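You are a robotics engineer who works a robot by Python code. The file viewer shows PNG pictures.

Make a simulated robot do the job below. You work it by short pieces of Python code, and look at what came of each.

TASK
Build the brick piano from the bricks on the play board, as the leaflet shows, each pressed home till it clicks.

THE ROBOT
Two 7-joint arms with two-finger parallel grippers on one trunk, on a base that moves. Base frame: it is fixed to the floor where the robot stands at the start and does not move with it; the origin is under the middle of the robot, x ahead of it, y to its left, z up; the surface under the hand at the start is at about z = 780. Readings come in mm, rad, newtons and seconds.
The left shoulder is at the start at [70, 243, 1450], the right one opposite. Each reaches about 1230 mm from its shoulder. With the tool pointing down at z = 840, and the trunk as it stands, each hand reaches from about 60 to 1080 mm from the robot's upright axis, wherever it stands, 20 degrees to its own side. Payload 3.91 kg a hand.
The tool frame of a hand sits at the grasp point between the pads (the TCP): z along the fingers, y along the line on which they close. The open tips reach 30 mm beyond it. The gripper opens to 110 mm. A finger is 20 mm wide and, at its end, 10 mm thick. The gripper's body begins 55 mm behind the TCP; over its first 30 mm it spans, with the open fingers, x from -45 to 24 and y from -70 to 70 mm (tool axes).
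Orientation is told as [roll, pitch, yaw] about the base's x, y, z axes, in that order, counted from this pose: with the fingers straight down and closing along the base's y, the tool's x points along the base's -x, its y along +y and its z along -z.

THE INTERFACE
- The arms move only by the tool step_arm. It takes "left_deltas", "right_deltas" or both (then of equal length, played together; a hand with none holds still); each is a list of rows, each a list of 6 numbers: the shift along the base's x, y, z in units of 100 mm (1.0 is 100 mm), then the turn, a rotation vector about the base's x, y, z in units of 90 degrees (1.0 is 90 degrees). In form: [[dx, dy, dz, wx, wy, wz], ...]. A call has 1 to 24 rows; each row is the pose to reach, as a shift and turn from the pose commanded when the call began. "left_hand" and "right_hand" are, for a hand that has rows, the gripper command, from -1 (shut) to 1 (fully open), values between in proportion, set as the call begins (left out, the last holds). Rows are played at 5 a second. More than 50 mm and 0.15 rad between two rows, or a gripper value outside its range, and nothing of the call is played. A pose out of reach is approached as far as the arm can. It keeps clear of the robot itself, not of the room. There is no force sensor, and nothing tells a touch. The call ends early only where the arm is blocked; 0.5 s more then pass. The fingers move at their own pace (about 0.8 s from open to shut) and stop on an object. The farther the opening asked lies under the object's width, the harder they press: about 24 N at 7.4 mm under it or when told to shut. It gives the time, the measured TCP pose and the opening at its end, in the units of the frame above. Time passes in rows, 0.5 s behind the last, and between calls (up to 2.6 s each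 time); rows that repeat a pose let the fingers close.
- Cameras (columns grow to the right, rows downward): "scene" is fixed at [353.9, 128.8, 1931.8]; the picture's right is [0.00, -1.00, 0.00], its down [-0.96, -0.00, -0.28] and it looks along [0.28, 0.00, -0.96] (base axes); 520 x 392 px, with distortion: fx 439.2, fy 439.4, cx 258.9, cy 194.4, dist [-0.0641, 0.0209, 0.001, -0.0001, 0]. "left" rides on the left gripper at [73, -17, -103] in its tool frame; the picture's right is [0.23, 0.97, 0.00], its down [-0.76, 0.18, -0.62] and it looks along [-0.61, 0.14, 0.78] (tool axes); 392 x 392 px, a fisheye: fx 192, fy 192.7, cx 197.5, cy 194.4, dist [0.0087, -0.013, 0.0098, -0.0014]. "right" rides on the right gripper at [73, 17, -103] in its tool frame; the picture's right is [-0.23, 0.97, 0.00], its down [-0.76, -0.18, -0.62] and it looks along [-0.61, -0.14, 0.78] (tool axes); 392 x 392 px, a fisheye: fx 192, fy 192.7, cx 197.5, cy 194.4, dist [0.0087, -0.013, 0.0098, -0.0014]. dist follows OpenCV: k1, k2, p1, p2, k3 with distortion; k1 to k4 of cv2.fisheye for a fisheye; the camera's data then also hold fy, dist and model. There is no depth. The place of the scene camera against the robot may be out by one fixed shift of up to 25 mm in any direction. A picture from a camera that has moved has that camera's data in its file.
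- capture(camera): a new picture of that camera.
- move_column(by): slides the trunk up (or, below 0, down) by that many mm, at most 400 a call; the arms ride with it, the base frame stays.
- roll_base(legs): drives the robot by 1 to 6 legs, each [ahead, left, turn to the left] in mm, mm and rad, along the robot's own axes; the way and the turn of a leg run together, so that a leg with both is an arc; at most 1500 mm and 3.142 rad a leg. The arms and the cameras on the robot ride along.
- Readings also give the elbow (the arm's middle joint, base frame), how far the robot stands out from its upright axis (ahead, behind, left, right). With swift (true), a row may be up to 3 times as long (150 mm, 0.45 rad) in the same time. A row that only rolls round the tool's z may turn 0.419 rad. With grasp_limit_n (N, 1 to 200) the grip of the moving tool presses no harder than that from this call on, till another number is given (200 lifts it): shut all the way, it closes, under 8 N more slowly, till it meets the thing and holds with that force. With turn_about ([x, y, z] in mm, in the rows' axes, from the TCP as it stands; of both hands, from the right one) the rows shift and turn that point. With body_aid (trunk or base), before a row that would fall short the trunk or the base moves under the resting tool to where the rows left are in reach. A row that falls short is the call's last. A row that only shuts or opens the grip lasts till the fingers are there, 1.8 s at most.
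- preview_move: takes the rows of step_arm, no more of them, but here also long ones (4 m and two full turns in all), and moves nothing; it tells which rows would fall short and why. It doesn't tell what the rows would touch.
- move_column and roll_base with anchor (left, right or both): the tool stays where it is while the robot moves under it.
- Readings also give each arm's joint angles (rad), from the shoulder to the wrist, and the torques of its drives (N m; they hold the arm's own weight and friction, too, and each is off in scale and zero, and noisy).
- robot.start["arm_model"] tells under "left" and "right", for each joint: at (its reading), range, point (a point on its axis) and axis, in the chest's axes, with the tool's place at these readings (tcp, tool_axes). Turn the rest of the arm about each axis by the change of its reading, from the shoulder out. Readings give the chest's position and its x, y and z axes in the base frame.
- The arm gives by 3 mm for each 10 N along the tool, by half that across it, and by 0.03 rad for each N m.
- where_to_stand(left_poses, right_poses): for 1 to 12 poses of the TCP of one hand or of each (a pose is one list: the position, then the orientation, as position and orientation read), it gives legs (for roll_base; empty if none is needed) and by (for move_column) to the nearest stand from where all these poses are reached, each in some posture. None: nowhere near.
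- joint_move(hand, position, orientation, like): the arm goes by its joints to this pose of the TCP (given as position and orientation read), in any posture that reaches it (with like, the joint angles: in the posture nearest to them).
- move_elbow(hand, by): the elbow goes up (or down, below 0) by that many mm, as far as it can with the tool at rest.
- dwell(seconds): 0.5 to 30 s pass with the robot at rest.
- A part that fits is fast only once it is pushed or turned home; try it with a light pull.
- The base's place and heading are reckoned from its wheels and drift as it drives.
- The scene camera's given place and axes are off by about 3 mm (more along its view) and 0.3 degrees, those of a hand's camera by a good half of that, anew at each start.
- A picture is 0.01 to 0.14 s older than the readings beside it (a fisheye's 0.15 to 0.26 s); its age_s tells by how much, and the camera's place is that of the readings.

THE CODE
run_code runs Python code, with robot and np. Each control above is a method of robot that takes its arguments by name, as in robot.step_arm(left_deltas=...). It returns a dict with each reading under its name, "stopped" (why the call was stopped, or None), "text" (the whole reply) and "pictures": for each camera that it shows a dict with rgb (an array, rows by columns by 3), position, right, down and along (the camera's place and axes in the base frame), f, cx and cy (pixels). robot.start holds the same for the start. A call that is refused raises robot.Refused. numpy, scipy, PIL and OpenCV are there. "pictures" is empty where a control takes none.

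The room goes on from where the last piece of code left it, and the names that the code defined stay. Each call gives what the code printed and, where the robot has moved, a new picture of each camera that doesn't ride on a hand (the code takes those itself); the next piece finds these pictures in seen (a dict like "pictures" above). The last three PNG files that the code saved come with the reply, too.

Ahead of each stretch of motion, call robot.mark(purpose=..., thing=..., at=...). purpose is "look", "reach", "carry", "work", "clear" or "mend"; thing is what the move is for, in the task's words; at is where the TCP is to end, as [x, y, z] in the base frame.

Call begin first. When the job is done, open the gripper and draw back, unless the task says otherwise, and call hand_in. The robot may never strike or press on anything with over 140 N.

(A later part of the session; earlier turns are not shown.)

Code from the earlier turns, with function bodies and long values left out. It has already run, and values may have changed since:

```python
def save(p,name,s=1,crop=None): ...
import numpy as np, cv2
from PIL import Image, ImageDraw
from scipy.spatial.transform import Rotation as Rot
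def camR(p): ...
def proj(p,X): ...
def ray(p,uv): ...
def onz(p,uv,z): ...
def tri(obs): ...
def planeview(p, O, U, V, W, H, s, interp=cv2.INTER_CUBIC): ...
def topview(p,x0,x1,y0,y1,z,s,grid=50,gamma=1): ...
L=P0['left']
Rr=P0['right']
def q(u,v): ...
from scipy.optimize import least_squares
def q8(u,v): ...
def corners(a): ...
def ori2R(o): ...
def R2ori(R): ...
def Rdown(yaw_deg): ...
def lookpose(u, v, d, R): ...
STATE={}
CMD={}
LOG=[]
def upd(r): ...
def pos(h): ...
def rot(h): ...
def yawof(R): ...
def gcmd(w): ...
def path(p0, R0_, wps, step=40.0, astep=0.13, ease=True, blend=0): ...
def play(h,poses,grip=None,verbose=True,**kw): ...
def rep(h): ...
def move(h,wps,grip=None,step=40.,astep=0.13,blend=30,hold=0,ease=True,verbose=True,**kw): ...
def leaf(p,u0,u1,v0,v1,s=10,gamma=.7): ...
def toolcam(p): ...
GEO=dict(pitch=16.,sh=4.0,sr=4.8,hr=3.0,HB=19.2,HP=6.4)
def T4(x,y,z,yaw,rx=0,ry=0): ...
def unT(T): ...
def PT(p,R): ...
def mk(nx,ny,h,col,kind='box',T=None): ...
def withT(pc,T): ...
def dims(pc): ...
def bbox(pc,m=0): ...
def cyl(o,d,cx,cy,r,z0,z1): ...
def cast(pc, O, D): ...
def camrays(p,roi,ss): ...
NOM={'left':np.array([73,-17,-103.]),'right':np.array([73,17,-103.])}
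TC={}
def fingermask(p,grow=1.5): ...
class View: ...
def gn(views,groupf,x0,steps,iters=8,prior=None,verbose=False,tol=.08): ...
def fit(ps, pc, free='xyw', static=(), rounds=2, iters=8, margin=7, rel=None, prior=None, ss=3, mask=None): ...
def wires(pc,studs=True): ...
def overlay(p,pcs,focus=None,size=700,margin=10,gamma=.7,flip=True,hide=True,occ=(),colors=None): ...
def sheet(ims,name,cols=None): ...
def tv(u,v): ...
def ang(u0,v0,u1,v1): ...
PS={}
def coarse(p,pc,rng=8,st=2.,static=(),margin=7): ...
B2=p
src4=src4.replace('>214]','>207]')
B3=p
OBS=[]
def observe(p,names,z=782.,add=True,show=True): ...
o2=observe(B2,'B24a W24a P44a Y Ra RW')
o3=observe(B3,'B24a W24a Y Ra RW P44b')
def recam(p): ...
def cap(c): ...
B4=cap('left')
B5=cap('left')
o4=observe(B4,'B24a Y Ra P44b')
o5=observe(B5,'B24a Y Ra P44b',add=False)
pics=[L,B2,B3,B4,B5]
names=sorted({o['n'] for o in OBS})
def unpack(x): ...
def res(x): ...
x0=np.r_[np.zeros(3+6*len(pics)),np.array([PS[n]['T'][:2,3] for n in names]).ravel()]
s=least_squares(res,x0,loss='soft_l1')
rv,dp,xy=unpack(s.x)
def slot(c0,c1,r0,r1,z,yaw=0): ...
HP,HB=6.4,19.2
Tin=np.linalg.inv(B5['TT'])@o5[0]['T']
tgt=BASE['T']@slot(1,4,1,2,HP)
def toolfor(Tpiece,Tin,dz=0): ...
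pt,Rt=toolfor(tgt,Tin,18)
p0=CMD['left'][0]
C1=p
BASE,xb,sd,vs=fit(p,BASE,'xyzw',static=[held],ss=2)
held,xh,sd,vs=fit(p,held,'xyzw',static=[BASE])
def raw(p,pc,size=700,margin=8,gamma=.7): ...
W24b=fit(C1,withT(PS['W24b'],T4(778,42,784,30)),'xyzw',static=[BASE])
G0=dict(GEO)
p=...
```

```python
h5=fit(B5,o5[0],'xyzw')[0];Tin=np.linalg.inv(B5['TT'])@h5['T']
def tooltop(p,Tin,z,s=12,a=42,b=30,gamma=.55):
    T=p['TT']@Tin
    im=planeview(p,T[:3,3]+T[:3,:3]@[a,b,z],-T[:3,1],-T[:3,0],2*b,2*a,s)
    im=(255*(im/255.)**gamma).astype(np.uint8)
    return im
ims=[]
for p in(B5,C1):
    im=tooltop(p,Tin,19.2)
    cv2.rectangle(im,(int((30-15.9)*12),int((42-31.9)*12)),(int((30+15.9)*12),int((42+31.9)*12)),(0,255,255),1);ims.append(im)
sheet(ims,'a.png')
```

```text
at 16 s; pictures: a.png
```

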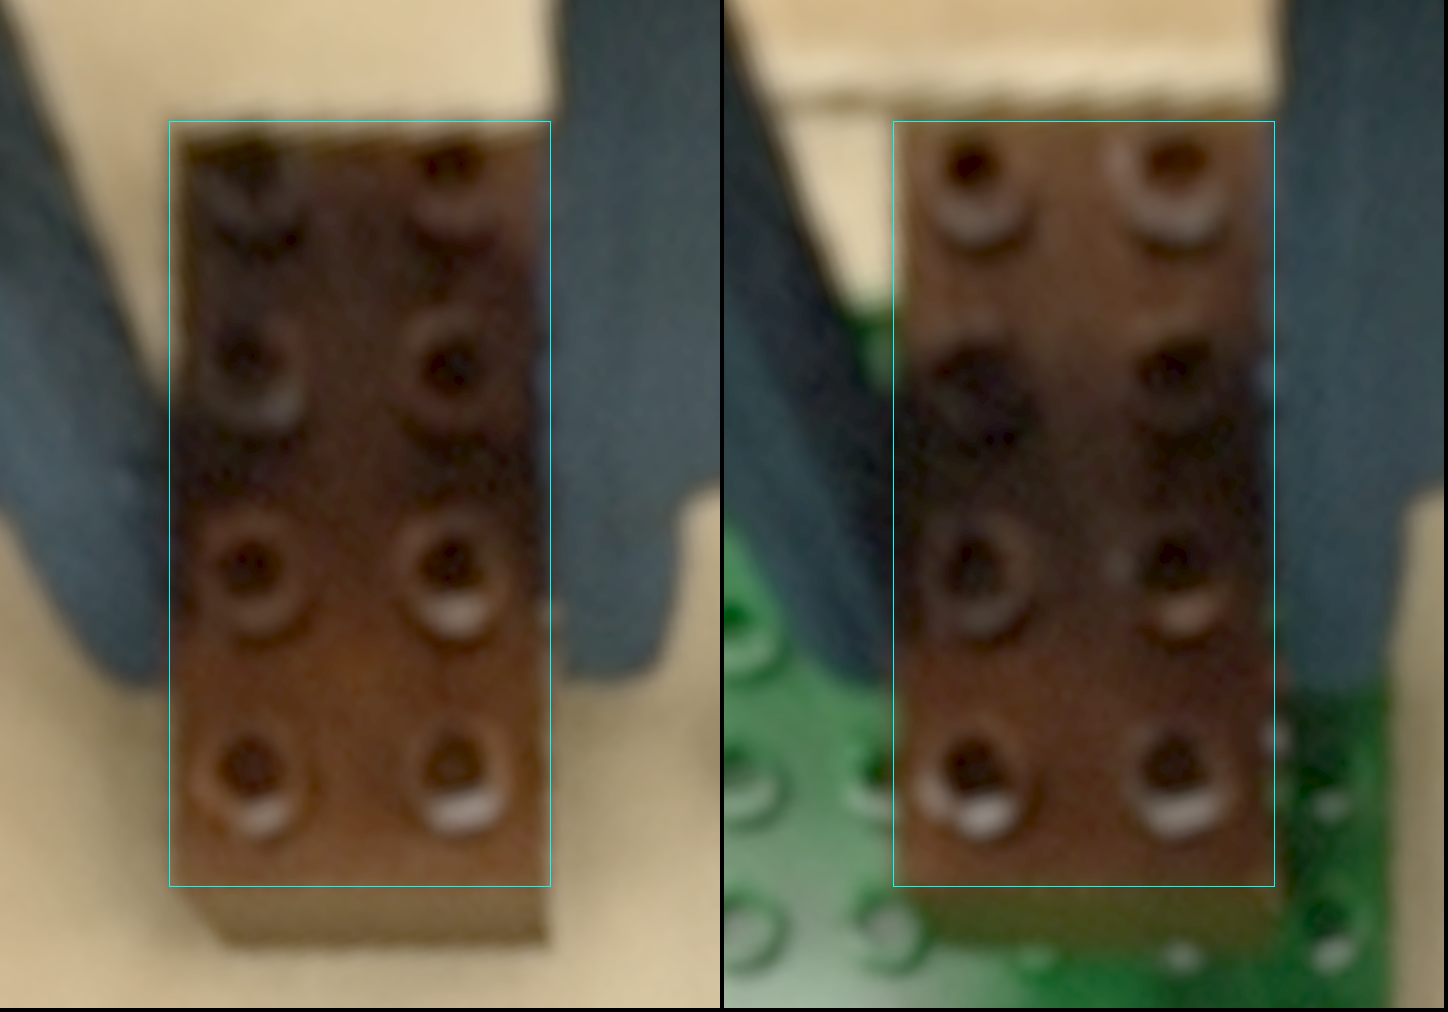

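```python
def relerr(p,Tin,BASE,sl):
    H=p['TT']@Tin;G=BASE['T']@sl
    e=unT(np.linalg.inv(G)@H);return e,H,G
def corrected(h,p,Tin,BASE,sl,dz,off=(0,0),tilt=False):
    # new commanded pose that takes the held piece to dz above its seat
    e,H,G=relerr(p,Tin,BASE,sl)
    G2=G@T4(off[0],off[1],dz,0)
    dyaw=-e[3]
    D=T4(0,0,0,dyaw)
    if tilt: D[:3,:3]=G2[:3,:3]@H[:3,:3].T
    tcp=p['TT'][:3,3];new=G2[:3,3]+D[:3,:3]@(tcp-H[:3,3])
    return p['cmd'][0]+(new-tcp),D[:3,:3]@p['cmd'][1]
sl=slot(1,4,1,2,HP)
r_=fit(C1,BASE,'xyzwt',static=[withT(held,C1['TT']@Tin)],ss=2);print(r_[1],r_[2],r_[3][0].rms)
print(relerr(C1,Tin,BASE,sl)[0])
pt,Rt=corrected('left',C1,Tin,BASE,sl,6.5)
print(pt-CMD['left'][0])
r=move('left',[(pt,Rt)],step=10)
p=cap('left');C2=p
def fitbase(p,static=(),rel=None,free='xyzw',B=None):
    pc,x,sd,vs=fit(p,B or BASE,free,static=static,ss=2,rel=rel,iters=6,margin=5);print(' base',x,'rms %.1f'%vs[0].rms);return pc
BASE=fitbase(p,[withT(held,p['TT']@Tin)])
print(relerr(p,Tin,BASE,sl)[0])
sheet([overlay(p,[BASE,withT(held,p['TT']@Tin)],[withT(held,p['TT']@Tin)],size=900,margin=30)],'a.png')
```

```text
[705.23 -56.16 786.49 -11.41  -0.37   0.11] [0.02 0.02 0.05 0.02 0.05 0.05] 8.317224124734919
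[-0.31 -2.48 20.6  -0.07 -0.17  0.05]
[  0.79   2.37 -14.1 ]
left t 17.2 pos [728.7 -92.2 835.4] err [-2.3 -0.7  2.6] rerr [ 0.  0. -0.] yaw -10.8 grip 30.7 elbow [454.0, 330.2, 1075.4]
 base [704.91 -56.44 784.13 -11.49   0.     0.  ] rms 8.2
[-0.16  0.04  5.75 -0.16 -0.17 -0.  ]
at 17 s; pictures: scene, a.png
```

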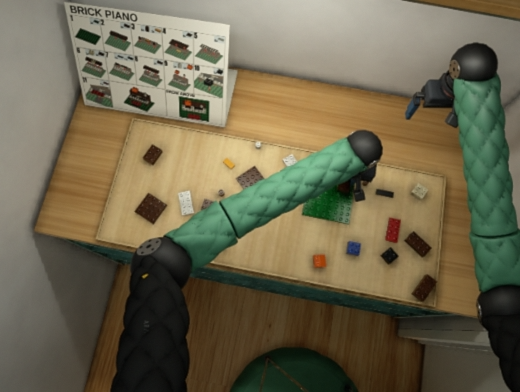

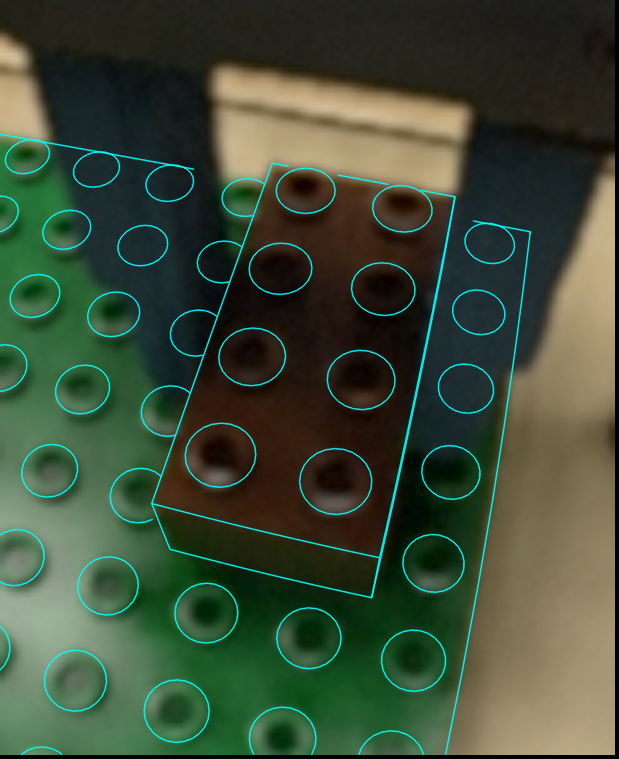

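```python
def status(h,pc,Tin,sl,static=(),rel=None,refit=True):
    global BASE
    p=cap(h);H=withT(pc,p['TT']@Tin)
    BASE=fitbase(p,[H]+list(static),rel)
    e=relerr(p,Tin,BASE,sl)[0];print(' hand-rel',e)
    if refit:
        H2,x,sd,vs=fit(p,H,'xyzw',static=[BASE]+[withT(r,BASE['T']@r['T']) for r in (rel or [])])
        print(' seen-rel',unT(np.linalg.inv(BASE['T']@sl)@H2['T'])[:4],'rms %.1f'%vs[0].rms)
    print(' torques',STATE[h+'_joint torques'])
    return p
robot.mark(purpose='work',thing='brown 2x4 brick',at=[float(v) for v in CMD['left'][0]-[0,0,6]])
print(STATE['left_joint torques'])
r=move('left',[(CMD['left'][0]+[0.15,-0.05,-9],None)],step=4)
C3=status('left',held,Tin,sl)
sheet([tooltop(C2,Tin,19.2,8,55),tooltop(C3,Tin,19.2,8,55)],'a.png')
```

```text
[61.7, -7.19, 14.8, 11.11, 0.16, 0.23, -0.09]
left t 18.3 pos [730.2 -92.2 832.5] err [-0.9 -0.7  8.7] rerr [ 0.  0. -0.] yaw -10.7 grip 30.7 elbow [448.2, 327.6, 1074.0]
 base [705.36 -56.39 785.3  -11.17   0.     0.  ] rms 8.4
 hand-rel [ 0.67  0.06  1.69 -0.36 -0.12  0.06]
 seen-rel [ 0.01  0.04  2.39 -0.33] rms 4.8
 torques [52.13, -6.5, 9.96, 5.85, 0.29, 0.69, -0.14]
at 18 s; pictures: scene, a.png
```

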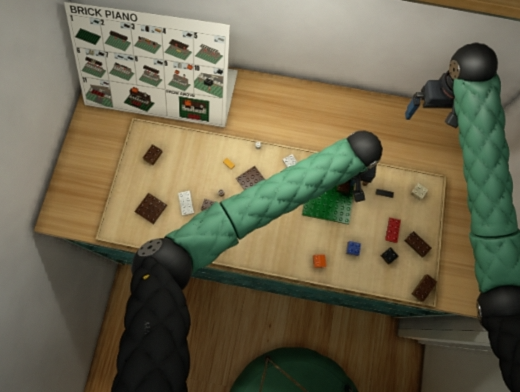

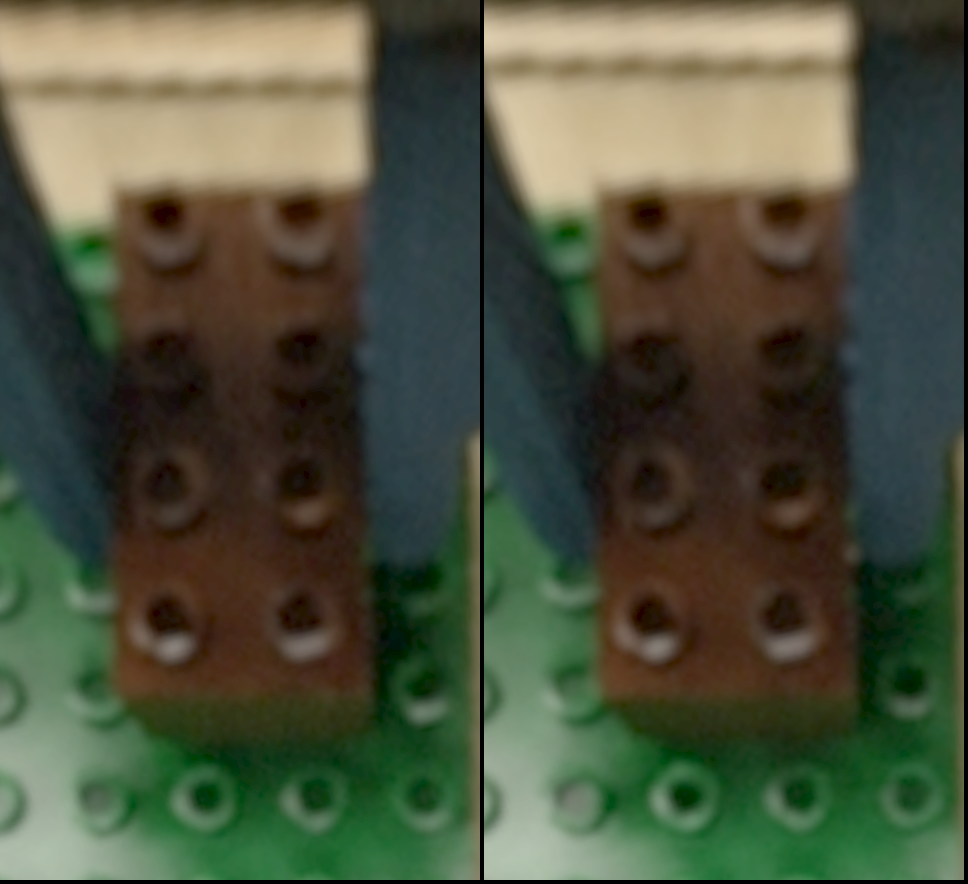

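```python
r=move('left',[(CMD['left'][0]+[0,0,-5],None)],step=3)
C4=status('left',held,Tin,sl)
sheet([tooltop(C3,Tin,19.2,8,55),tooltop(C4,Tin,19.2,8,55)],'a.png')
```

```text
left t 19.2 pos [731.  -92.5 828.5] err [-0.1 -1.   9.7] rerr [ 0.  0. -0.] yaw -10.7 grip 30.7 elbow [451.2, 328.5, 1075.5]
 base [706.11 -56.68 782.78 -11.13   0.     0.  ] rms 8.9
 hand-rel [ 0.65  0.03  0.2  -0.4  -0.12  0.11]
 seen-rel [ 0.02  0.02  0.9  -0.3 ] rms 4.9
 torques [50.32, -3.18, 8.88, 4.13, -0.31, 0.93, -0.07]
at 19 s; pictures: scene, a.png
```

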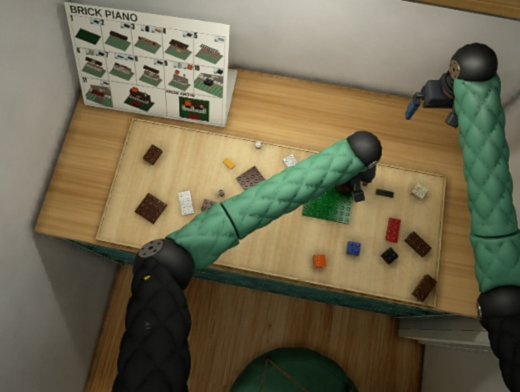

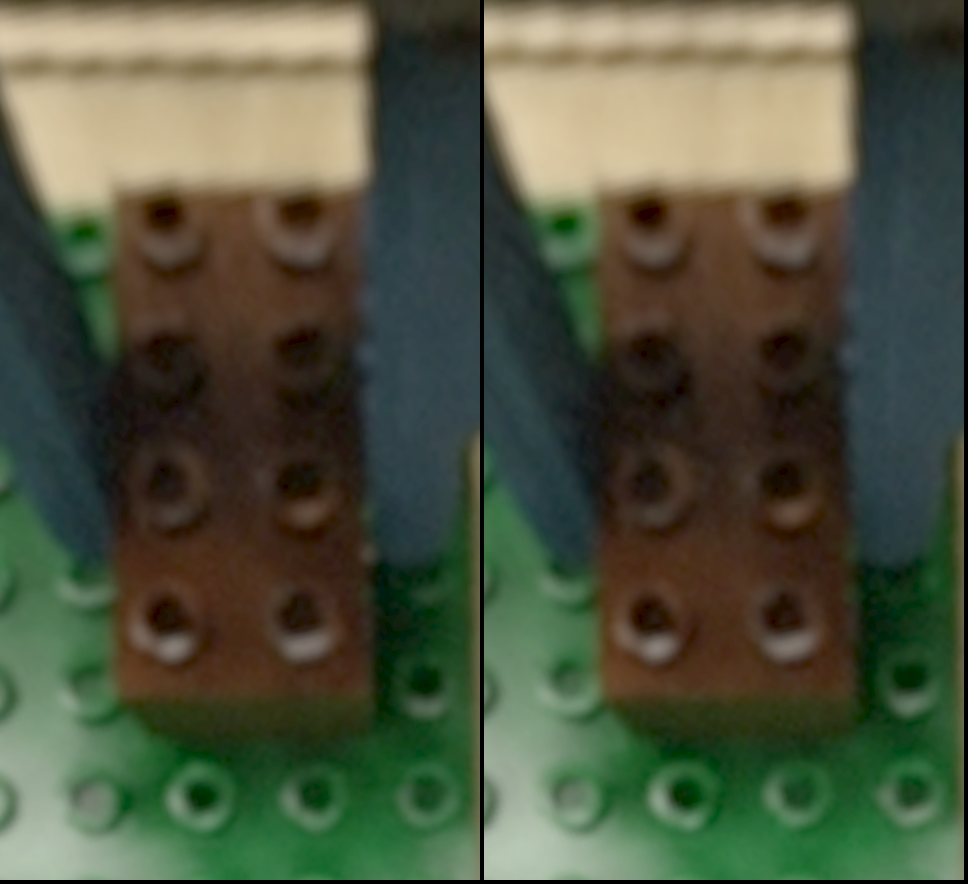

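```python
r=move('left',[(CMD['left'][0]+[0,0,-3],None)],step=3)
C5=status('left',held,Tin,sl)
r=move('left',[(CMD['left'][0]+[0,0,3+8.5+2.5],None)],step=7)
C6=status('left',held,Tin,sl)
for p in(C2,C5,C6):
    print(fit(p,W24b[0],'xyzw',static=[BASE])[1])
```

```text
left t 19.7 pos [731.  -92.5 828.5] err [-0.1 -1.  12.7] rerr [ 0.  0. -0.] yaw -10.7 grip 30.7 elbow [454.1, 324.9, 1071.3]
 base [706.18 -56.67 784.14 -11.13   0.     0.  ] rms 8.7
 hand-rel [ 0.59  0.01 -1.16 -0.41 -0.12  0.11]
 seen-rel [-0.23  0.07 -0.24 -0.3 ] rms 4.8
 torques [44.34, -4.5, 7.76, 2.14, -0.3, 1.24, -0.22]
left t 21.0 pos [728.  -93.2 832.5] err [-3.1 -1.7  2.7] rerr [ 0. -0. -0.] yaw -10.7 grip 30.7 elbow [452.1, 330.3, 1078.0]
 base [703.3  -57.44 788.11 -11.13   0.     0.  ] rms 9.0
 hand-rel [ 0.57  0.01 -1.12 -0.41 -0.17 -0.06]
 seen-rel [-0.26  0.05 -0.21 -0.21] rms 5.1
 torques [64.03, -7.93, 15.07, 11.66, 0.17, 0.21, -0.17]
[776.7   40.57 784.9   29.63   0.     0.  ]
[778.57  41.16 784.29  29.76   0.     0.  ]
[775.84  41.   786.17  30.01   0.     0.  ]
at 21 s; pictures: scene
```

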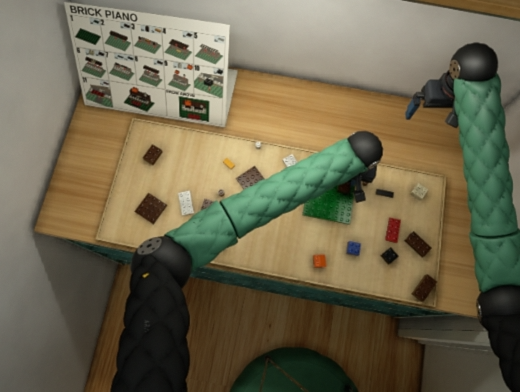

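```python
r=move('left',[(CMD['left'][0]+[0,0,-(14+4)],None)],step=5)
C7=status('left',held,Tin,sl)
print(fit(C7,W24b[0],'xyzw',static=[BASE])[1])
sheet([tooltop(C5,Tin,19.2,8,55),tooltop(C7,Tin,19.2,8,55)],'a.png')
```

```text
left t 22.2 pos [729.8 -91.5 827.9] err [-1.3  0.  16.1] rerr [ 0.  0. -0.] yaw -10.8 grip 30.7 elbow [452.4, 326.5, 1075.4]
 base [705.04 -55.85 783.7  -11.19   0.     0.  ] rms 9.0
 hand-rel [ 0.64  0.09 -1.31 -0.41 -0.29 -0.06]
 seen-rel [-0.2   0.16 -0.35 -0.25] rms 4.9
 torques [35.85, -1.66, 3.64, -2.98, -0.35, 1.59, -0.08]
[777.48  42.07 783.86  29.8    0.     0.  ]
at 22 s; pictures: scene, a.png
```

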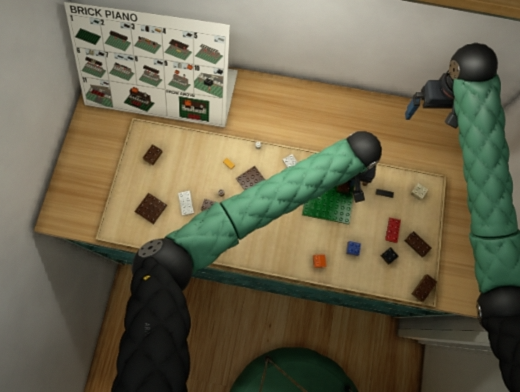

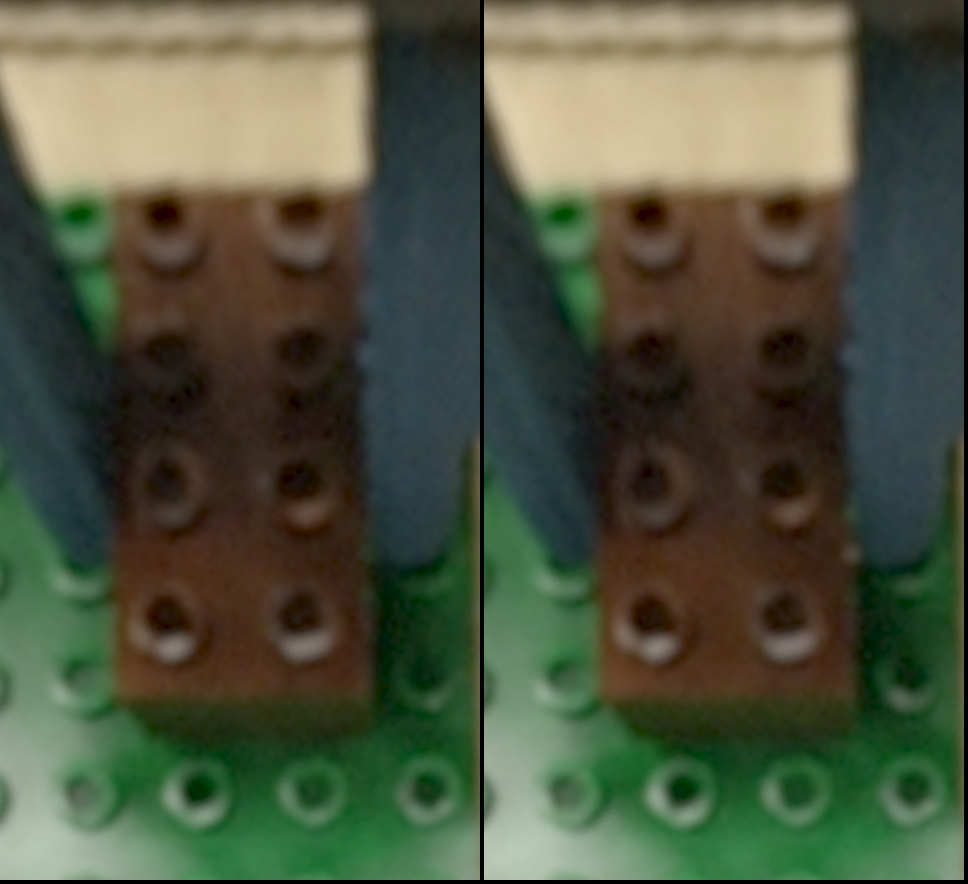

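```python
BUILT={'B24a':withT(PS['B24a'],sl)}
def release(h,unload,opening,lift,wps,grip2=None):
    if unload: move(h,[(CMD[h][0]+[0,0,unload],None)],step=15,verbose=False)
    p0,R=CMD[h]
    ps=[(p0,R)]*2+[(p0+[0,0,6],R)]+path(p0+[0,0,6],R,[(p0+[0,0,lift],None)]+wps,40,.13,True,30)
    return play(h,ps,grip=opening)
PS['Y']=fit(B4,o4[1],'xyzw')[0];x=unT(PS['Y']['T']);print(x)
# closing along the tile's length: tool yaw = tile yaw -90
Ry=Rdown(x[3]-90)
py=np.array([x[0],x[1],850])+Ry[:,0]*4
robot.mark(purpose='clear',thing='brown 2x4 brick',at=[float(v) for v in py])
r=release('left',13.5,46,55,[(py+[0,0,20],Ry),(py,Ry)])
D1=cap('left')
src4b=src4.replace("TC={}\n","").replace("s.img=p['rgb'][v0:v1,u0:u1].astype(np.float32)","s.img=((p['rgb'][v0:v1,u0:u1].astype(np.float32)/255)**GAM*255).astype(np.float32)")
exec(src4b)
for GAM in(1,1.6,2.2):
    o=[]
    for p,pc in((B3,o3[1]),(B3,o3[5]),(B3,o3[0]),(B3,o3[2]),(B5,o5[0]),(B5,o5[1]),(B5,o5[3]),(B2,o2[1]),(B2,o2[2]),(B2,o2[0])):
        r_=fit(p,pc,'xyzw',rounds=2,iters=5);o.append((float(round(r_[3][0].rms,1)),float(round(r_[1][2],1))))
    print(GAM,o)
    Hh=withT(held,C7['TT']@Tin);Bq=fitbase(C7,[Hh]);print(fit(C7,W24b[0],'xyzw',static=[Bq])[1])
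    Tq=np.linalg.inv(B5['TT'])@fit(B5,h5,'xyzw')[0]['T'];print(relerr(C7,Tq,Bq,sl)[0])
```

```text
[785.98 220.86 784.17  47.44   0.     0.  ]
left t 27.0 pos [783.5 222.8 852.1] err [ 0.5 -0.8  2.1] rerr [-0. -0.  0.] yaw -42.5 grip 46.2 elbow [407.3, 545.5, 1157.8]
1 [(6.8, 783.5), (10.2, 784.0), (6.9, 782.3), (6.9, 783.8), (6.3, 783.4), (6.9, 783.7), (11.6, 784.2), (8.8, 784.1), (3.9, 784.8), (8.0, 783.7)]
 base [705.03 -55.8  783.69 -11.18   0.     0.  ] rms 9.0
[777.42  42.01 783.94  29.83   0.     0.  ]
[ 0.62  0.02 -1.27 -0.41 -0.29 -0.06]
1.6 [(8.1, 783.5), (10.1, 785.1), (6.0, 783.5), (7.9, 783.9), (5.1, 784.5), (7.4, 785.1), (11.2, 785.1), (11.3, 783.8), (3.5, 786.5), (7.8, 785.1)]
 base [704.93 -55.95 783.96 -11.17   0.     0.  ] rms 7.2
[777.55  42.15 783.82  29.79   0.     0.  ]
[ 0.2   0.18 -0.47 -0.23 -0.29 -0.06]
2.2 [(8.6, 783.0), (9.1, 786.8), (5.3, 784.7), (8.2, 781.9), (4.2, 785.5), (7.3, 783.3), (9.9, 786.2), (12.7, 783.1), (3.2, 788.3), (7.2, 786.8)]
 base [704.79 -56.16 784.45 -11.18   0.     0.  ] rms 5.8
[777.68  42.33 783.65  29.81   0.     0.  ]
[-0.19  0.36  0.02 -0.09 -0.29 -0.06]
at 27 s; pictures: scene
```

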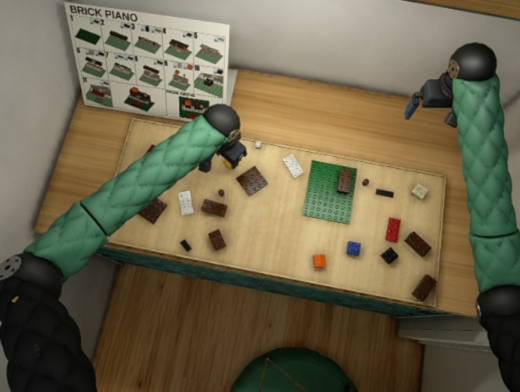

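```python
GAM=1.4
S3=cap('scene')
im=Image.fromarray((255*(S3['rgb']/255.)**.6).astype(np.uint8)).crop((360,200,520,392)).resize((960,1152),Image.BICUBIC)
d=ImageDraw.Draw(im)
def dl(X,c):
    uv=(proj(S3,np.linspace(X[0],X[1],20))-[360,200]+.5)*6;d.line([tuple(v) for v in uv],fill=c)
dl([[612,-494,775],[300,-435,775]],(255,0,0))
im.save('a.png')
Image.fromarray((255*(Rr['rgb'][::-1,::-1]/255.)**.7).astype(np.uint8)).resize((784,784),Image.BICUBIC).save('b.png')
print(STATE['right_elbow'],STATE['stands out'])
```

```text
[374.0, -369.5, 1020.9] [900.0, 270.0, 644.0, 452.0]
at 27 s; pictures: a.png, b.png
```

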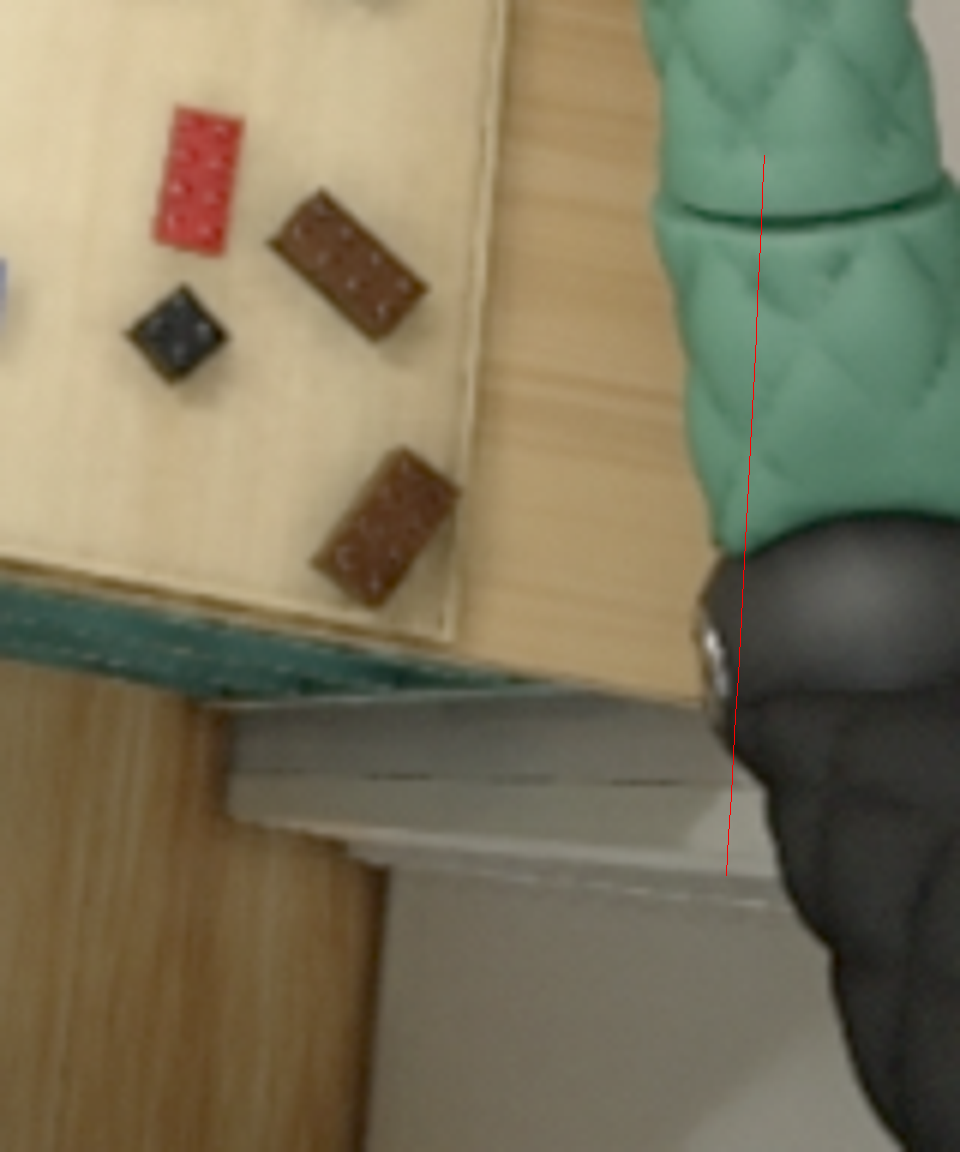

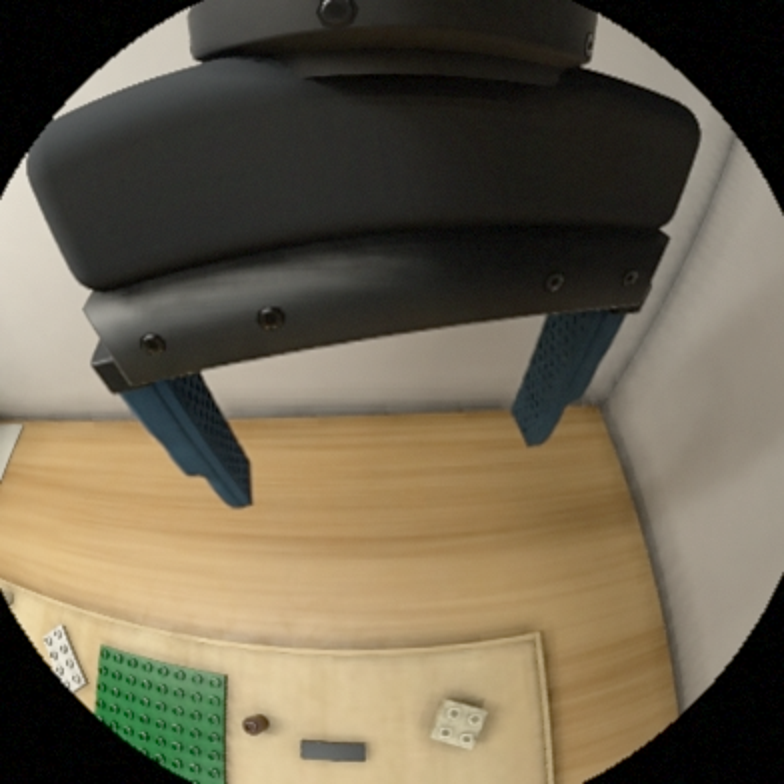

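```python
AM=robot.start['arm_model']
def fk(h,qv):
    m=AM[h];T=np.eye(4);pts=[];axs=[]
    for i in range(7):
        a=np.array(m['axis'][i]);a=a/np.linalg.norm(a);c=np.array(m['point'][i])
        pts.append(T[:3,:3]@c+T[:3,3]);axs.append(T[:3,:3]@a)
        R=Rot.from_rotvec(a*(qv[i]-m['at'][i])).as_matrix();T=T@PT(c-R@c,R)
    Cx=np.array(robot.start['chest axes']).T;c0=np.array(robot.start['chest position'])
    f=lambda v:Cx@v+c0
    return f(T[:3,:3]@m['tcp']+T[:3,3]),Cx@T[:3,:3]@np.array(m['tool_axes']).T,np.array([f(v) for v in pts]),np.array([Cx@a for a in axs])
def simik(h,qv,poses,W=np.ones(7)):
    qv=np.array(qv,float);out=[];rg=np.array(AM[h]['range'])
    for p,R in poses:
        for it in range(30):
            t,Rc,pts,axs=fk(h,qv)
            e=np.r_[(p-t)/1000,Rot.from_matrix(R@Rc.T).as_rotvec()]
            J=np.vstack([np.cross(axs,(t-pts)/1000).T,axs.T])*W
            dq=W*(J.T@np.linalg.solve(J@J.T+1e-5*np.eye(6),e));dq/=max(1,np.abs(dq).max()/.03)
            qv=np.clip(qv+dq,rg[:,0],rg[:,1])
            if np.abs(e).max()<2e-4:break
        out.append((qv.copy(),pts[3],pts[5]))
    return out
qv=robot.start['left_joint angles'];last=L['cmd']
for h,c,s in LOG:
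    o=simik('left',qv,path(*last,[c],20,.06));qv=o[-1][0];last=c
    print(o[-1][1].round(),fk('left',s['left_joint angles'])[2][3].round(),s['left_elbow'])
for wps in([([556,-286,855],Rdown(44.7))],[([700,-210,930],Rdown(20)),([556,-286,855],Rdown(44.7))]):
    o=simik('right',STATE['right_joint angles'],path(*CMD['right'],wps,blend=80))
    print(np.array([np.r_[e,w,q_[5]] for q_,e,w in o]))
```

```text
[ 332.  570. 1106.] [ 323.  574. 1104.] [323.8, 576.6, 1105.7]
[ 306.  579. 1097.] [ 296.  583. 1094.] [297.4, 583.2, 1093.0]
[ 375.  613. 1198.] [ 366.  621. 1199.] [364.1, 621.4, 1201.4]
[ 333.  603. 1143.] [ 328.  608. 1144.] [328.2, 606.9, 1145.8]
[ 375.  545. 1119.] [ 369.  550. 1118.] [368.6, 551.3, 1120.5]
[ 373.  536. 1109.] [ 367.  543. 1110.] [367.4, 543.6, 1110.1]
[ 373.  536. 1109.] [ 367.  542. 1109.] [368.9, 541.9, 1108.5]
[ 458.  324. 1080.] [ 456.  331. 1079.] [456.2, 332.7, 1079.9]
[ 455.  323. 1077.] [ 452.  329. 1075.] [454.0, 330.2, 1075.4]
[ 454.  321. 1075.] [ 452.  327. 1074.] [448.2, 327.6, 1074.0]
[ 453.  320. 1073.] [ 452.  325. 1073.] [451.2, 328.5, 1075.5]
[ 452.  319. 1073.] [ 452.  325. 1073.] [454.1, 324.9, 1071.3]
[ 455.  322. 1076.] [ 454.  329. 1076.] [452.1, 330.3, 1078.0]
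[ 451.  318. 1072.] [ 453.  325. 1075.] [452.4, 326.5, 1075.4]
[ 454.  321. 1075.] [ 453.  327. 1075.] [452.1, 326.2, 1074.0]
[ 413.  541. 1155.] [ 407.  546. 1154.] [407.3, 545.5, 1157.8]
[[ 362.88 -376.86 1013.18  824.13 -280.06 1181.92   -1.99]
 [ 333.36 -390.82  999.08  792.38 -280.74 1165.73   -1.98]
 [ 303.41 -405.23  987.65  760.66 -281.45 1149.5    -1.97]
 [ 273.16 -420.07  978.88  728.93 -282.16 1133.29   -1.95]
 [ 242.76 -435.3   972.74  697.2  -282.87 1117.07   -1.93]
 [ 212.4  -450.86  969.24  665.47 -283.58 1100.86   -1.9 ]
 [ 182.32 -466.68  968.36  633.75 -284.29 1084.65   -1.87]
 [ 152.77 -482.66  970.06  602.04 -285.01 1068.44   -1.83]
 [ 124.06 -498.68  974.24  570.32 -285.72 1052.23   -1.79]
 [ 111.49 -505.86  976.9   556.05 -286.05 1044.94   -1.77]]
[[ 364.27 -371.38 1012.47  824.42 -271.23 1182.24   -1.99]
 [ 337.68 -375.27  996.8   793.19 -255.88 1166.63   -1.99]
 [ 311.24 -379.52  983.38  761.99 -240.54 1150.99   -1.98]
 [ 283.18 -387.04  972.09  729.55 -229.19 1134.64   -1.97]
 [ 252.45 -400.89  963.8   695.73 -226.31 1117.44   -1.95]
 [ 220.72 -421.93  960.21  662.39 -232.47 1100.3    -1.92]
 [ 189.04 -446.93  961.25  631.   -246.47 1084.02   -1.88]
 [ 157.67 -472.78  966.11  600.41 -262.61 1068.09   -1.84]
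 [ 126.74 -498.36  974.38  569.81 -278.76 1052.15   -1.79]
 [ 113.07 -509.72  979.21  556.05 -286.05 1044.94   -1.77]]
at 27 s; pictures: none, as the robot has not moved
```

```python
from matplotlib.path import Path as _P
```

```text
Traceback (most recent call last):
  File "code30", line 2, in <module>
    from matplotlib.path import Path as _P
ModuleNotFoundError: No module named 'matplotlib'
at 27 s; pictures: none, as the robot has not moved
```

```python
RW_=np.array([[950,-562],[381,-462],[305,-452],[263,-565],[92,-546],[-200,-510]],float)
LW_=np.array([[1000,672],[-100,866]],float)
def segd(P,poly):
    d=[]
    for a,b in zip(poly[:-1],poly[1:]):
        t=np.clip((P-a)@(b-a)/((b-a)@(b-a)),0,1);v=P-(a+t[:,None]*(b-a));d.append(np.linalg.norm(v,axis=1))
    d=np.min(d,0);o=np.argsort(poly[:,0]);yy=np.interp(P[:,0],poly[o,0],poly[o,1])
    return d*np.sign((P[:,1]-yy)*(-np.sign(poly[0,1])))
def clear(h,qv,sh=np.zeros(3)):
    t,R,pts,ax=fk(h,qv);pts=pts+sh;s=np.linspace(0,1,12)[:,None]
    poly=RW_ if h=='right' else LW_
    c=[segd((pts[3]+s*(pts[5]-pts[3]))[:,:2],poly)-(75-25*s[:,0]),segd((pts[1]+s*(pts[3]-pts[1]))[:,:2],poly)-75,segd(pts[3:4,:2],poly)-(95 if h=='left' else 85)]
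    return min(a.min() for a in c)
def swivel(h,qv,dz):
    qv=np.array(qv,float);t0,R0_,pts,_=fk(h,qv);z1=pts[3][2]+dz;rg=np.array(AM[h]['range'])
    for i in range(300):
        t,R,pts,axs=fk(h,qv);J=np.vstack([np.cross(axs,(t-pts)/1000).T,axs.T]);n=np.linalg.svd(J)[2][-1]
        g=(fk(h,qv+n*1e-3)[2][3][2]-pts[3][2])/1e-3
        if abs(z1-pts[3][2])<1 or abs(g)<15:break
        q2=qv+n*np.clip((z1-pts[3][2])/g,-.02,.02)
        if (q2<rg[:,0]).any() or (q2>rg[:,1]).any():break
        qv=simik(h,q2,[(t0,R0_)])[0][0]
    return qv
tR=[([558,-288,820],45),([668,-85,830],-11),([728,-158,820],-11),([668,-85,860],-11),([702,-303,820],-37),([700,-90,860],-11),([698,-208,812],-12),([680,-60,860],-100),([443,-292,820],-40),([668,-85,880],-11),([513,-22,820],4),([730,-90,900],-11),([526,-208,820],38),([715,-10,830],-11),([596,-224,812],-14),([715,-10,850],-11)]
tL=[([705,-65,830],-101),([700,238,820],0),([658,430,812],-33),([735,-80,850],-11),([673,335,812],13),([811,434,820],-30),([735,-80,850],-11),([570,246,820],24),([556,329,812],-51),([735,-80,850],-101),([657,257,820],73),([839,139,820],0)]
for sh,dl_,dr in(([0,0,0],0,0),([0,120,0],-60,0),([0,150,0],-80,0),([0,180,0],-80,0),([-80,150,0],-80,0),([0,100,0],-60,-80),([0,0,0],0,-80)):
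    sh=np.array(sh,float);o=[]
    for h,ts,dz in(('left',tL,dl_),('right',tR,dr)):
        qv=STATE[h+'_joint angles'];last=(CMD[h][0]+sh,CMD[h][1]);cs=[]
        if h=='left':qv=swivel(h,qv,dz)
        for k,(p,yw) in enumerate(ts):
            ps=path(*last,[(p,Rdown(yw))]);last=ps[-1];ps=[(a-sh,b) for a,b in ps]
            if h=='right' and k==0 and dz:
                r1=simik(h,qv,ps[:5]);r_=r1+simik(h,swivel(h,r1[-1][0],dz),ps[5:])
            else: r_=simik(h,qv,ps)
            qv=r_[-1][0];cs.append(int(min(clear(h,a[0],sh) for a in r_)))
        o.append(cs)
    print(sh,dl_,dr,o)
```

```text
[0. 0. 0.] 0 0 [[144, 122, 28, 34, 81, 80, 95, 101, 32, 41, 196, 199], [-40, -22, 94, 102, 71, 79, 82, 92, 95, 101, 133, 120, 1, 24, 88, 96]]
[  0. 120.   0.] -60 0 [[60, 133, -10, 0, 90, 52, 59, 143, 3, 15, 234, 245], [20, 29, 148, 155, 116, 124, 134, 144, 113, 125, 183, 168, 57, 77, 128, 139]]
[  0. 150.   0.] -80 0 [[47, 148, -7, 4, 106, 51, 59, 165, 6, 17, 244, 255], [31, 41, 162, 169, 128, 136, 146, 156, 118, 129, 196, 180, 73, 93, 138, 149]]
[  0. 180.   0.] -80 0 [[18, 138, -22, -9, 94, 35, 44, 154, -7, 4, 231, 239], [42, 53, 176, 183, 139, 147, 158, 168, 123, 134, 209, 193, 90, 108, 148, 159]]
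[-80. 150.   0.] -80 0 [[63, 177, 29, 40, 129, 98, 107, 175, 33, 45, 249, 255], [42, 54, 173, 180, 128, 137, 154, 162, 115, 127, 205, 190, 88, 107, 140, 150]]
[  0. 100.   0.] -60 -80 [[80, 139, 0, 11, 98, 63, 70, 149, 13, 24, 243, 255], [33, 128, 291, 300, 162, 181, 254, 261, 128, 143, 243, 224, 112, 124, 169, 179]]
[0. 0. 0.] 0 -80 [[144, 122, 28, 34, 81, 80, 95, 101, 32, 41, 196, 199], [-37, 91, 222, 222, 162, 181, 213, 222, 102, 111, 154, 139, 20, 43, 105, 112]]
at 27 s; pictures: none, as the robot has not moved
```

```python
for wp in([760,-190,880],[720,-190,880],[700,-200,880]):
  for dz in(-50,-80,-110):
    qv=STATE['right_joint angles'];last=CMD['right']
    ps=path(*last,[(wp,Rdown(10))]);r_=simik('right',qv,ps);cs=[[int(clear('right',a[0])) for a in r_]];last=ps[-1]
    e0=r_[-1][1];qv=swivel('right',r_[-1][0],dz);e1=fk('right',qv)[2][3];q6=[];ey=[]
    for p,yw in tR:
        ps=path(*last,[(p,Rdown(yw))]);last=ps[-1];r_=simik('right',qv,ps);qv=r_[-1][0];cs.append(int(min(clear('right',a[0]) for a in r_)));q6.append(qv[5]);ey.append(r_[-1][1])
    print(wp,dz,e0.round(),e1.round(),cs,round(min(q6),2))
    if wp[0]==720 and dz==-80:print(np.array(ey).round().T)
print(clear('right',STATE['right_joint angles']))
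```

```text
[760, -190, 880] -50 [ 295. -346.  967.] [ 278. -254.  949.] [[7, 10, 12, 15, 19, 21], 38, 50, 184, 194, 147, 156, 167, 178, 102, 111, 154, 139, 20, 43, 105, 112] -1.94
[760, -190, 880] -80 [ 295. -346.  967.] [ 278. -254.  949.] [[7, 10, 12, 15, 19, 21], 38, 50, 184, 194, 147, 156, 167, 178, 102, 111, 154, 139, 20, 43, 105, 112] -1.94
[760, -190, 880] -110 [ 295. -346.  967.] [ 278. -254.  949.] [[7, 10, 12, 15, 19, 21], 38, 50, 184, 194, 147, 156, 167, 178, 102, 111, 154, 139, 20, 43, 105, 112] -1.94
[720, -190, 880] -50 [ 262. -355.  955.] [ 242. -254.  935.] [[6, 6, 6, 8, 16, 21], 38, 51, 185, 195, 148, 157, 168, 179, 102, 111, 154, 139, 20, 43, 105, 112] -1.94
[720, -190, 880] -80 [ 262. -355.  955.] [ 242. -254.  935.] [[6, 6, 6, 8, 16, 21], 38, 51, 185, 195, 148, 157, 168, 179, 102, 111, 154, 139, 20, 43, 105, 112] -1.94
[[  77.  181.  234.  187.  216.  216.  203.  188.  -50.  213.   84.  271.   87.  252.  112.  255.]
 [-401. -151. -191. -149. -215. -151. -215.  -33. -293. -236. -259. -230. -439. -183. -315. -183.]
 [ 931.  927.  935.  928.  928.  935.  925.  963.  923.  926.  908.  946.  944.  942.  914.  943.]]
[720, -190, 880] -110 [ 262. -355.  955.] [ 242. -254.  935.] [[6, 6, 6, 8, 16, 21], 38, 51, 185, 195, 148, 157, 168, 179, 102, 111, 154, 139, 20, 43, 105, 112] -1.94
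[700, -200, 880] -50 [ 243. -364.  950.] [ 223. -257.  929.] [[5, 3, 1, 1, 6, 16, 22], 41, 53, 188, 198, 150, 160, 170, 181, 102, 111, 154, 139, 20, 43, 105, 112] -1.94
[700, -200, 880] -80 [ 243. -364.  950.] [ 223. -257.  929.] [[5, 3, 1, 1, 6, 16, 22], 41, 53, 188, 198, 150, 160, 170, 181, 102, 111, 154, 139, 20, 43, 105, 112] -1.94
[700, -200, 880] -110 [ 243. -364.  950.] [ 223. -257.  929.] [[5, 3, 1, 1, 6, 16, 22], 41, 53, 188, 198, 150, 160, 170, 181, 102, 111, 154, 139, 20, 43, 105, 112] -1.94
1.8252073116584882
at 27 s; pictures: none, as the robot has not moved
```

```python
def chk(h,wps,blend=30):
    r_=simik(h,STATE[h+'_joint angles'],path(*CMD[h],wps,blend=blend));c=min(clear(h,a[0]) for a in r_)
    print(' clearance %d'%c,'elbow',r_[-1][1].round(),'q',r_[-1][0]);return c
wp=[([755,-175,880],Rdown(10))]
chk('right',wp)
robot.mark(purpose='reach',thing='brown 2x4 brick',at=[556.,-286.,820.])
r=move('right',wp,grip=48,step=30)
E1=cap('right')
try:
    r=robot.move_elbow(hand='right',by=-18);upd(r);print(r['text'])
except robot.Refused as e: print(e)
E2=cap('right')
chk('right',[([556,-286,855],Rdown(44.7))])
Image.fromarray(E2['rgb'][::-1,::-1]).resize((980,980),Image.BICUBIC).save('a.png')
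```

```text
clearance 8 elbow [ 294. -338.  965.] q [ 0.37  0.2  -0.35  1.58  0.32 -1.85  0.19]
right t 29.6 pos [ 753.3 -176.6  881.7] err [-1.7 -1.6  1.7] rerr [ 0. -0. -0.] yaw 9.9 grip 48.5 elbow [282.6, -346.1, 964.9]
clock: 30.7
left_position: [783.7, 222.4, 852.2]
left_orientation: [0.001, -0.004, -0.741]
left_grip_width: 46.2
left_joint angles: [0.824, 0.66, -1.215, 1.506, 0.998, -1.395, 0.052]
left_joint torques: [61.66, 13.06, 17.39, 7.3, 0.19, 0.27, -0.3]
left_elbow: [407.3, 545.4, 1154.3]
right_position: [753.2, -177.6, 881.0]
right_orientation: [0.004, -0.001, 0.173]
right_grip_width: 48.5
right_joint angles: [0.318, 0.101, -0.223, 1.618, 0.175, -1.895, 0.068]
right_joint torques: [31.17, 5.71, -0.03, 10.32, -0.2, 0.39, -0.28]
right_elbow: [273.7, -290.0, 946.4]
trunk travel left (down, up): [-895.0, 45.0]
robot x, y, heading: [-1.9, 1.8, 0.001]
stands out: [845.0, 270.0, 644.0, 360.0]
chest position: [13.5, 2.5, 1449.2]
chest axes: [[1.0, -0.0001, -0.009], [0.0001, 1.0, -0.0014], [0.009, 0.0014, 1.0]]
 clearance 8 elbow [  93. -452.  949.] q [-0.03  0.41 -0.23  1.98  0.41 -1.83 -0.41]
at 31 s; pictures: scene, a.png
```

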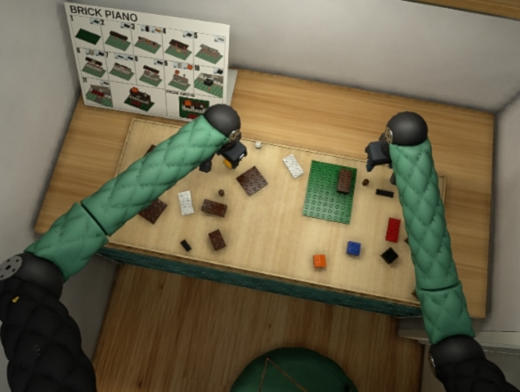

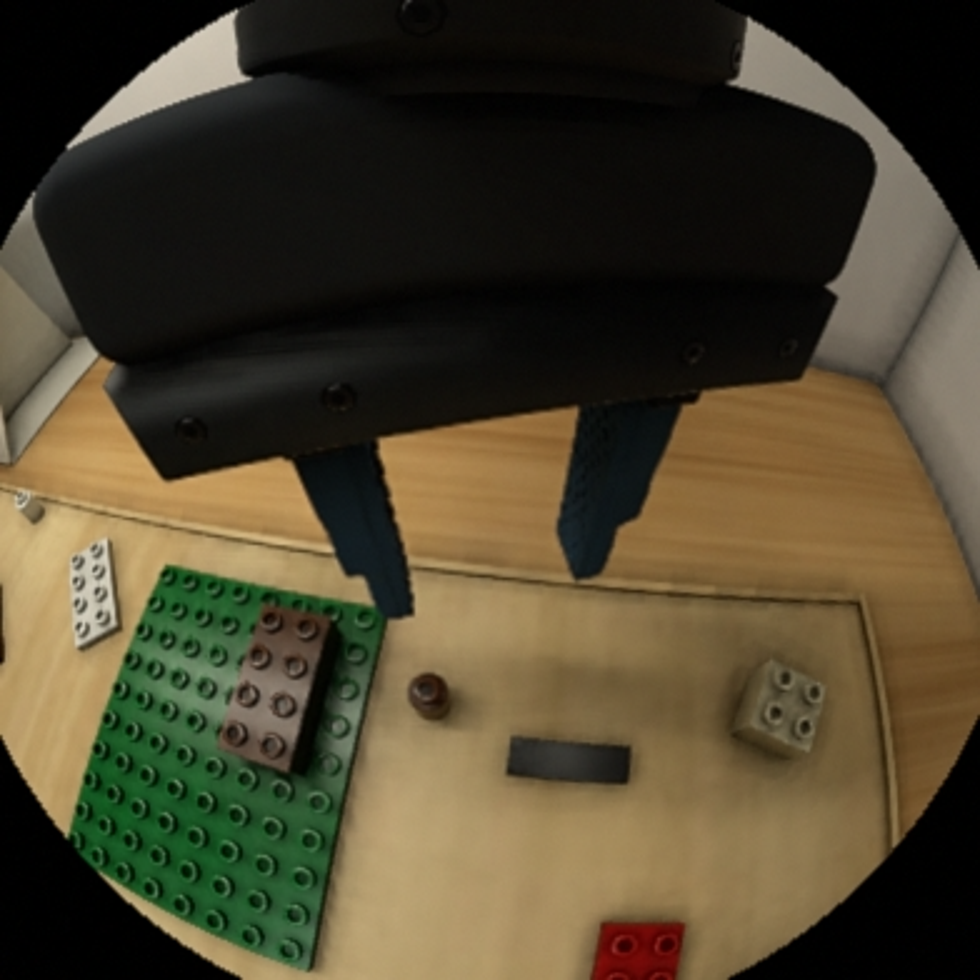

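```python
r=robot.move_elbow(hand='right',by=-12);upd(r);print(r['stopped'],STATE['right_elbow'],STATE['right_joint angles'],pos('right'))
E3=cap('right')
chk('right',[([556,-286,855],Rdown(44.7))])
BR={}
for p in(E2,E3):
    B_=coarse(p,withT(BASE,T4(703,-55,783,-11.2)),rng=6)
    B_=fitbase(p,rel=list(BUILT.values()),B=B_);o=[B_]
    print(fit(p,B_,'xyzwt',ss=2,rel=list(BUILT.values()),rounds=1)[1])
    print('brick',unT(np.linalg.inv(B_['T']@sl)@fit(p,withT(held,B_['T']@sl),'xyzw',static=[B_])[0]['T']))
    for n in('Rb','T3','Tan','W24b'):
        T=PS[n]['T'].copy();T[2,3]=B_['T'][2,3]
        pc=coarse(p,withT(PS[n],T));pc,x,sd,vs=fit(p,pc);o.append(pc);BR[n]=pc
        print(n,x[:4],'d',(x-unT(PS[n]['T']))[[0,1,3]],round(vs[0].rms,1),fit(p,pc,'xyzw',rounds=1)[1][2].round(1))
sheet([overlay(p,o+[withT(held,B_['T']@sl)],size=1500,margin=5)],'a.png')
```

```text
None [273.7, -290.0, 946.4] [0.318, 0.101, -0.223, 1.618, 0.175, -1.895, 0.07] [ 753.6 -176.4  881. ]
 clearance 8 elbow [  94. -452.  950.] q [-0.03  0.41 -0.23  1.98  0.41 -1.83 -0.41]
 base [701.96 -57.67 787.43 -10.82   0.     0.  ] rms 10.3
[701.93 -57.74 787.6  -10.84  -0.13  -0.07]
brick [-0.12  0.29  0.06 -0.03  0.    0.  ]
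Rb [ 726.41 -154.61  787.43    0.  ] d [-4.02  7.26  0.  ] 7.5 787.3
T3 [ 698.17 -206.83  787.43   78.39] d [-2.53  6.81  0.15] 5.1 788.5
Tan [ 701.17 -299.85  787.43   54.28] d [-2.78  6.61  1.56] 5.7 789.6
W24b [774.17  41.81 787.43  30.15] d [-4.41  2.72  0.32] 10.6 787.9
 base [702.58 -56.11 787.62 -10.83   0.     0.  ] rms 10.6
[702.56 -56.15 787.7  -10.88  -0.08  -0.13]
brick [-0.14  0.19  0.16 -0.16  0.    0.  ]
Rb [ 727.11 -153.1   787.62    0.  ] d [-3.33  8.77  0.  ] 7.2 786.0
T3 [ 698.7  -205.31  787.62   78.44] d [-2.    8.33  0.2 ] 5.3 788.7
Tan [ 701.74 -298.36  787.62   54.11] d [-2.21  8.1   1.39] 6.2 789.3
W24b [774.77  43.28 787.62  30.15] d [-3.81  4.19  0.32] 11.1 787.6
at 31 s; pictures: scene, a.png
```

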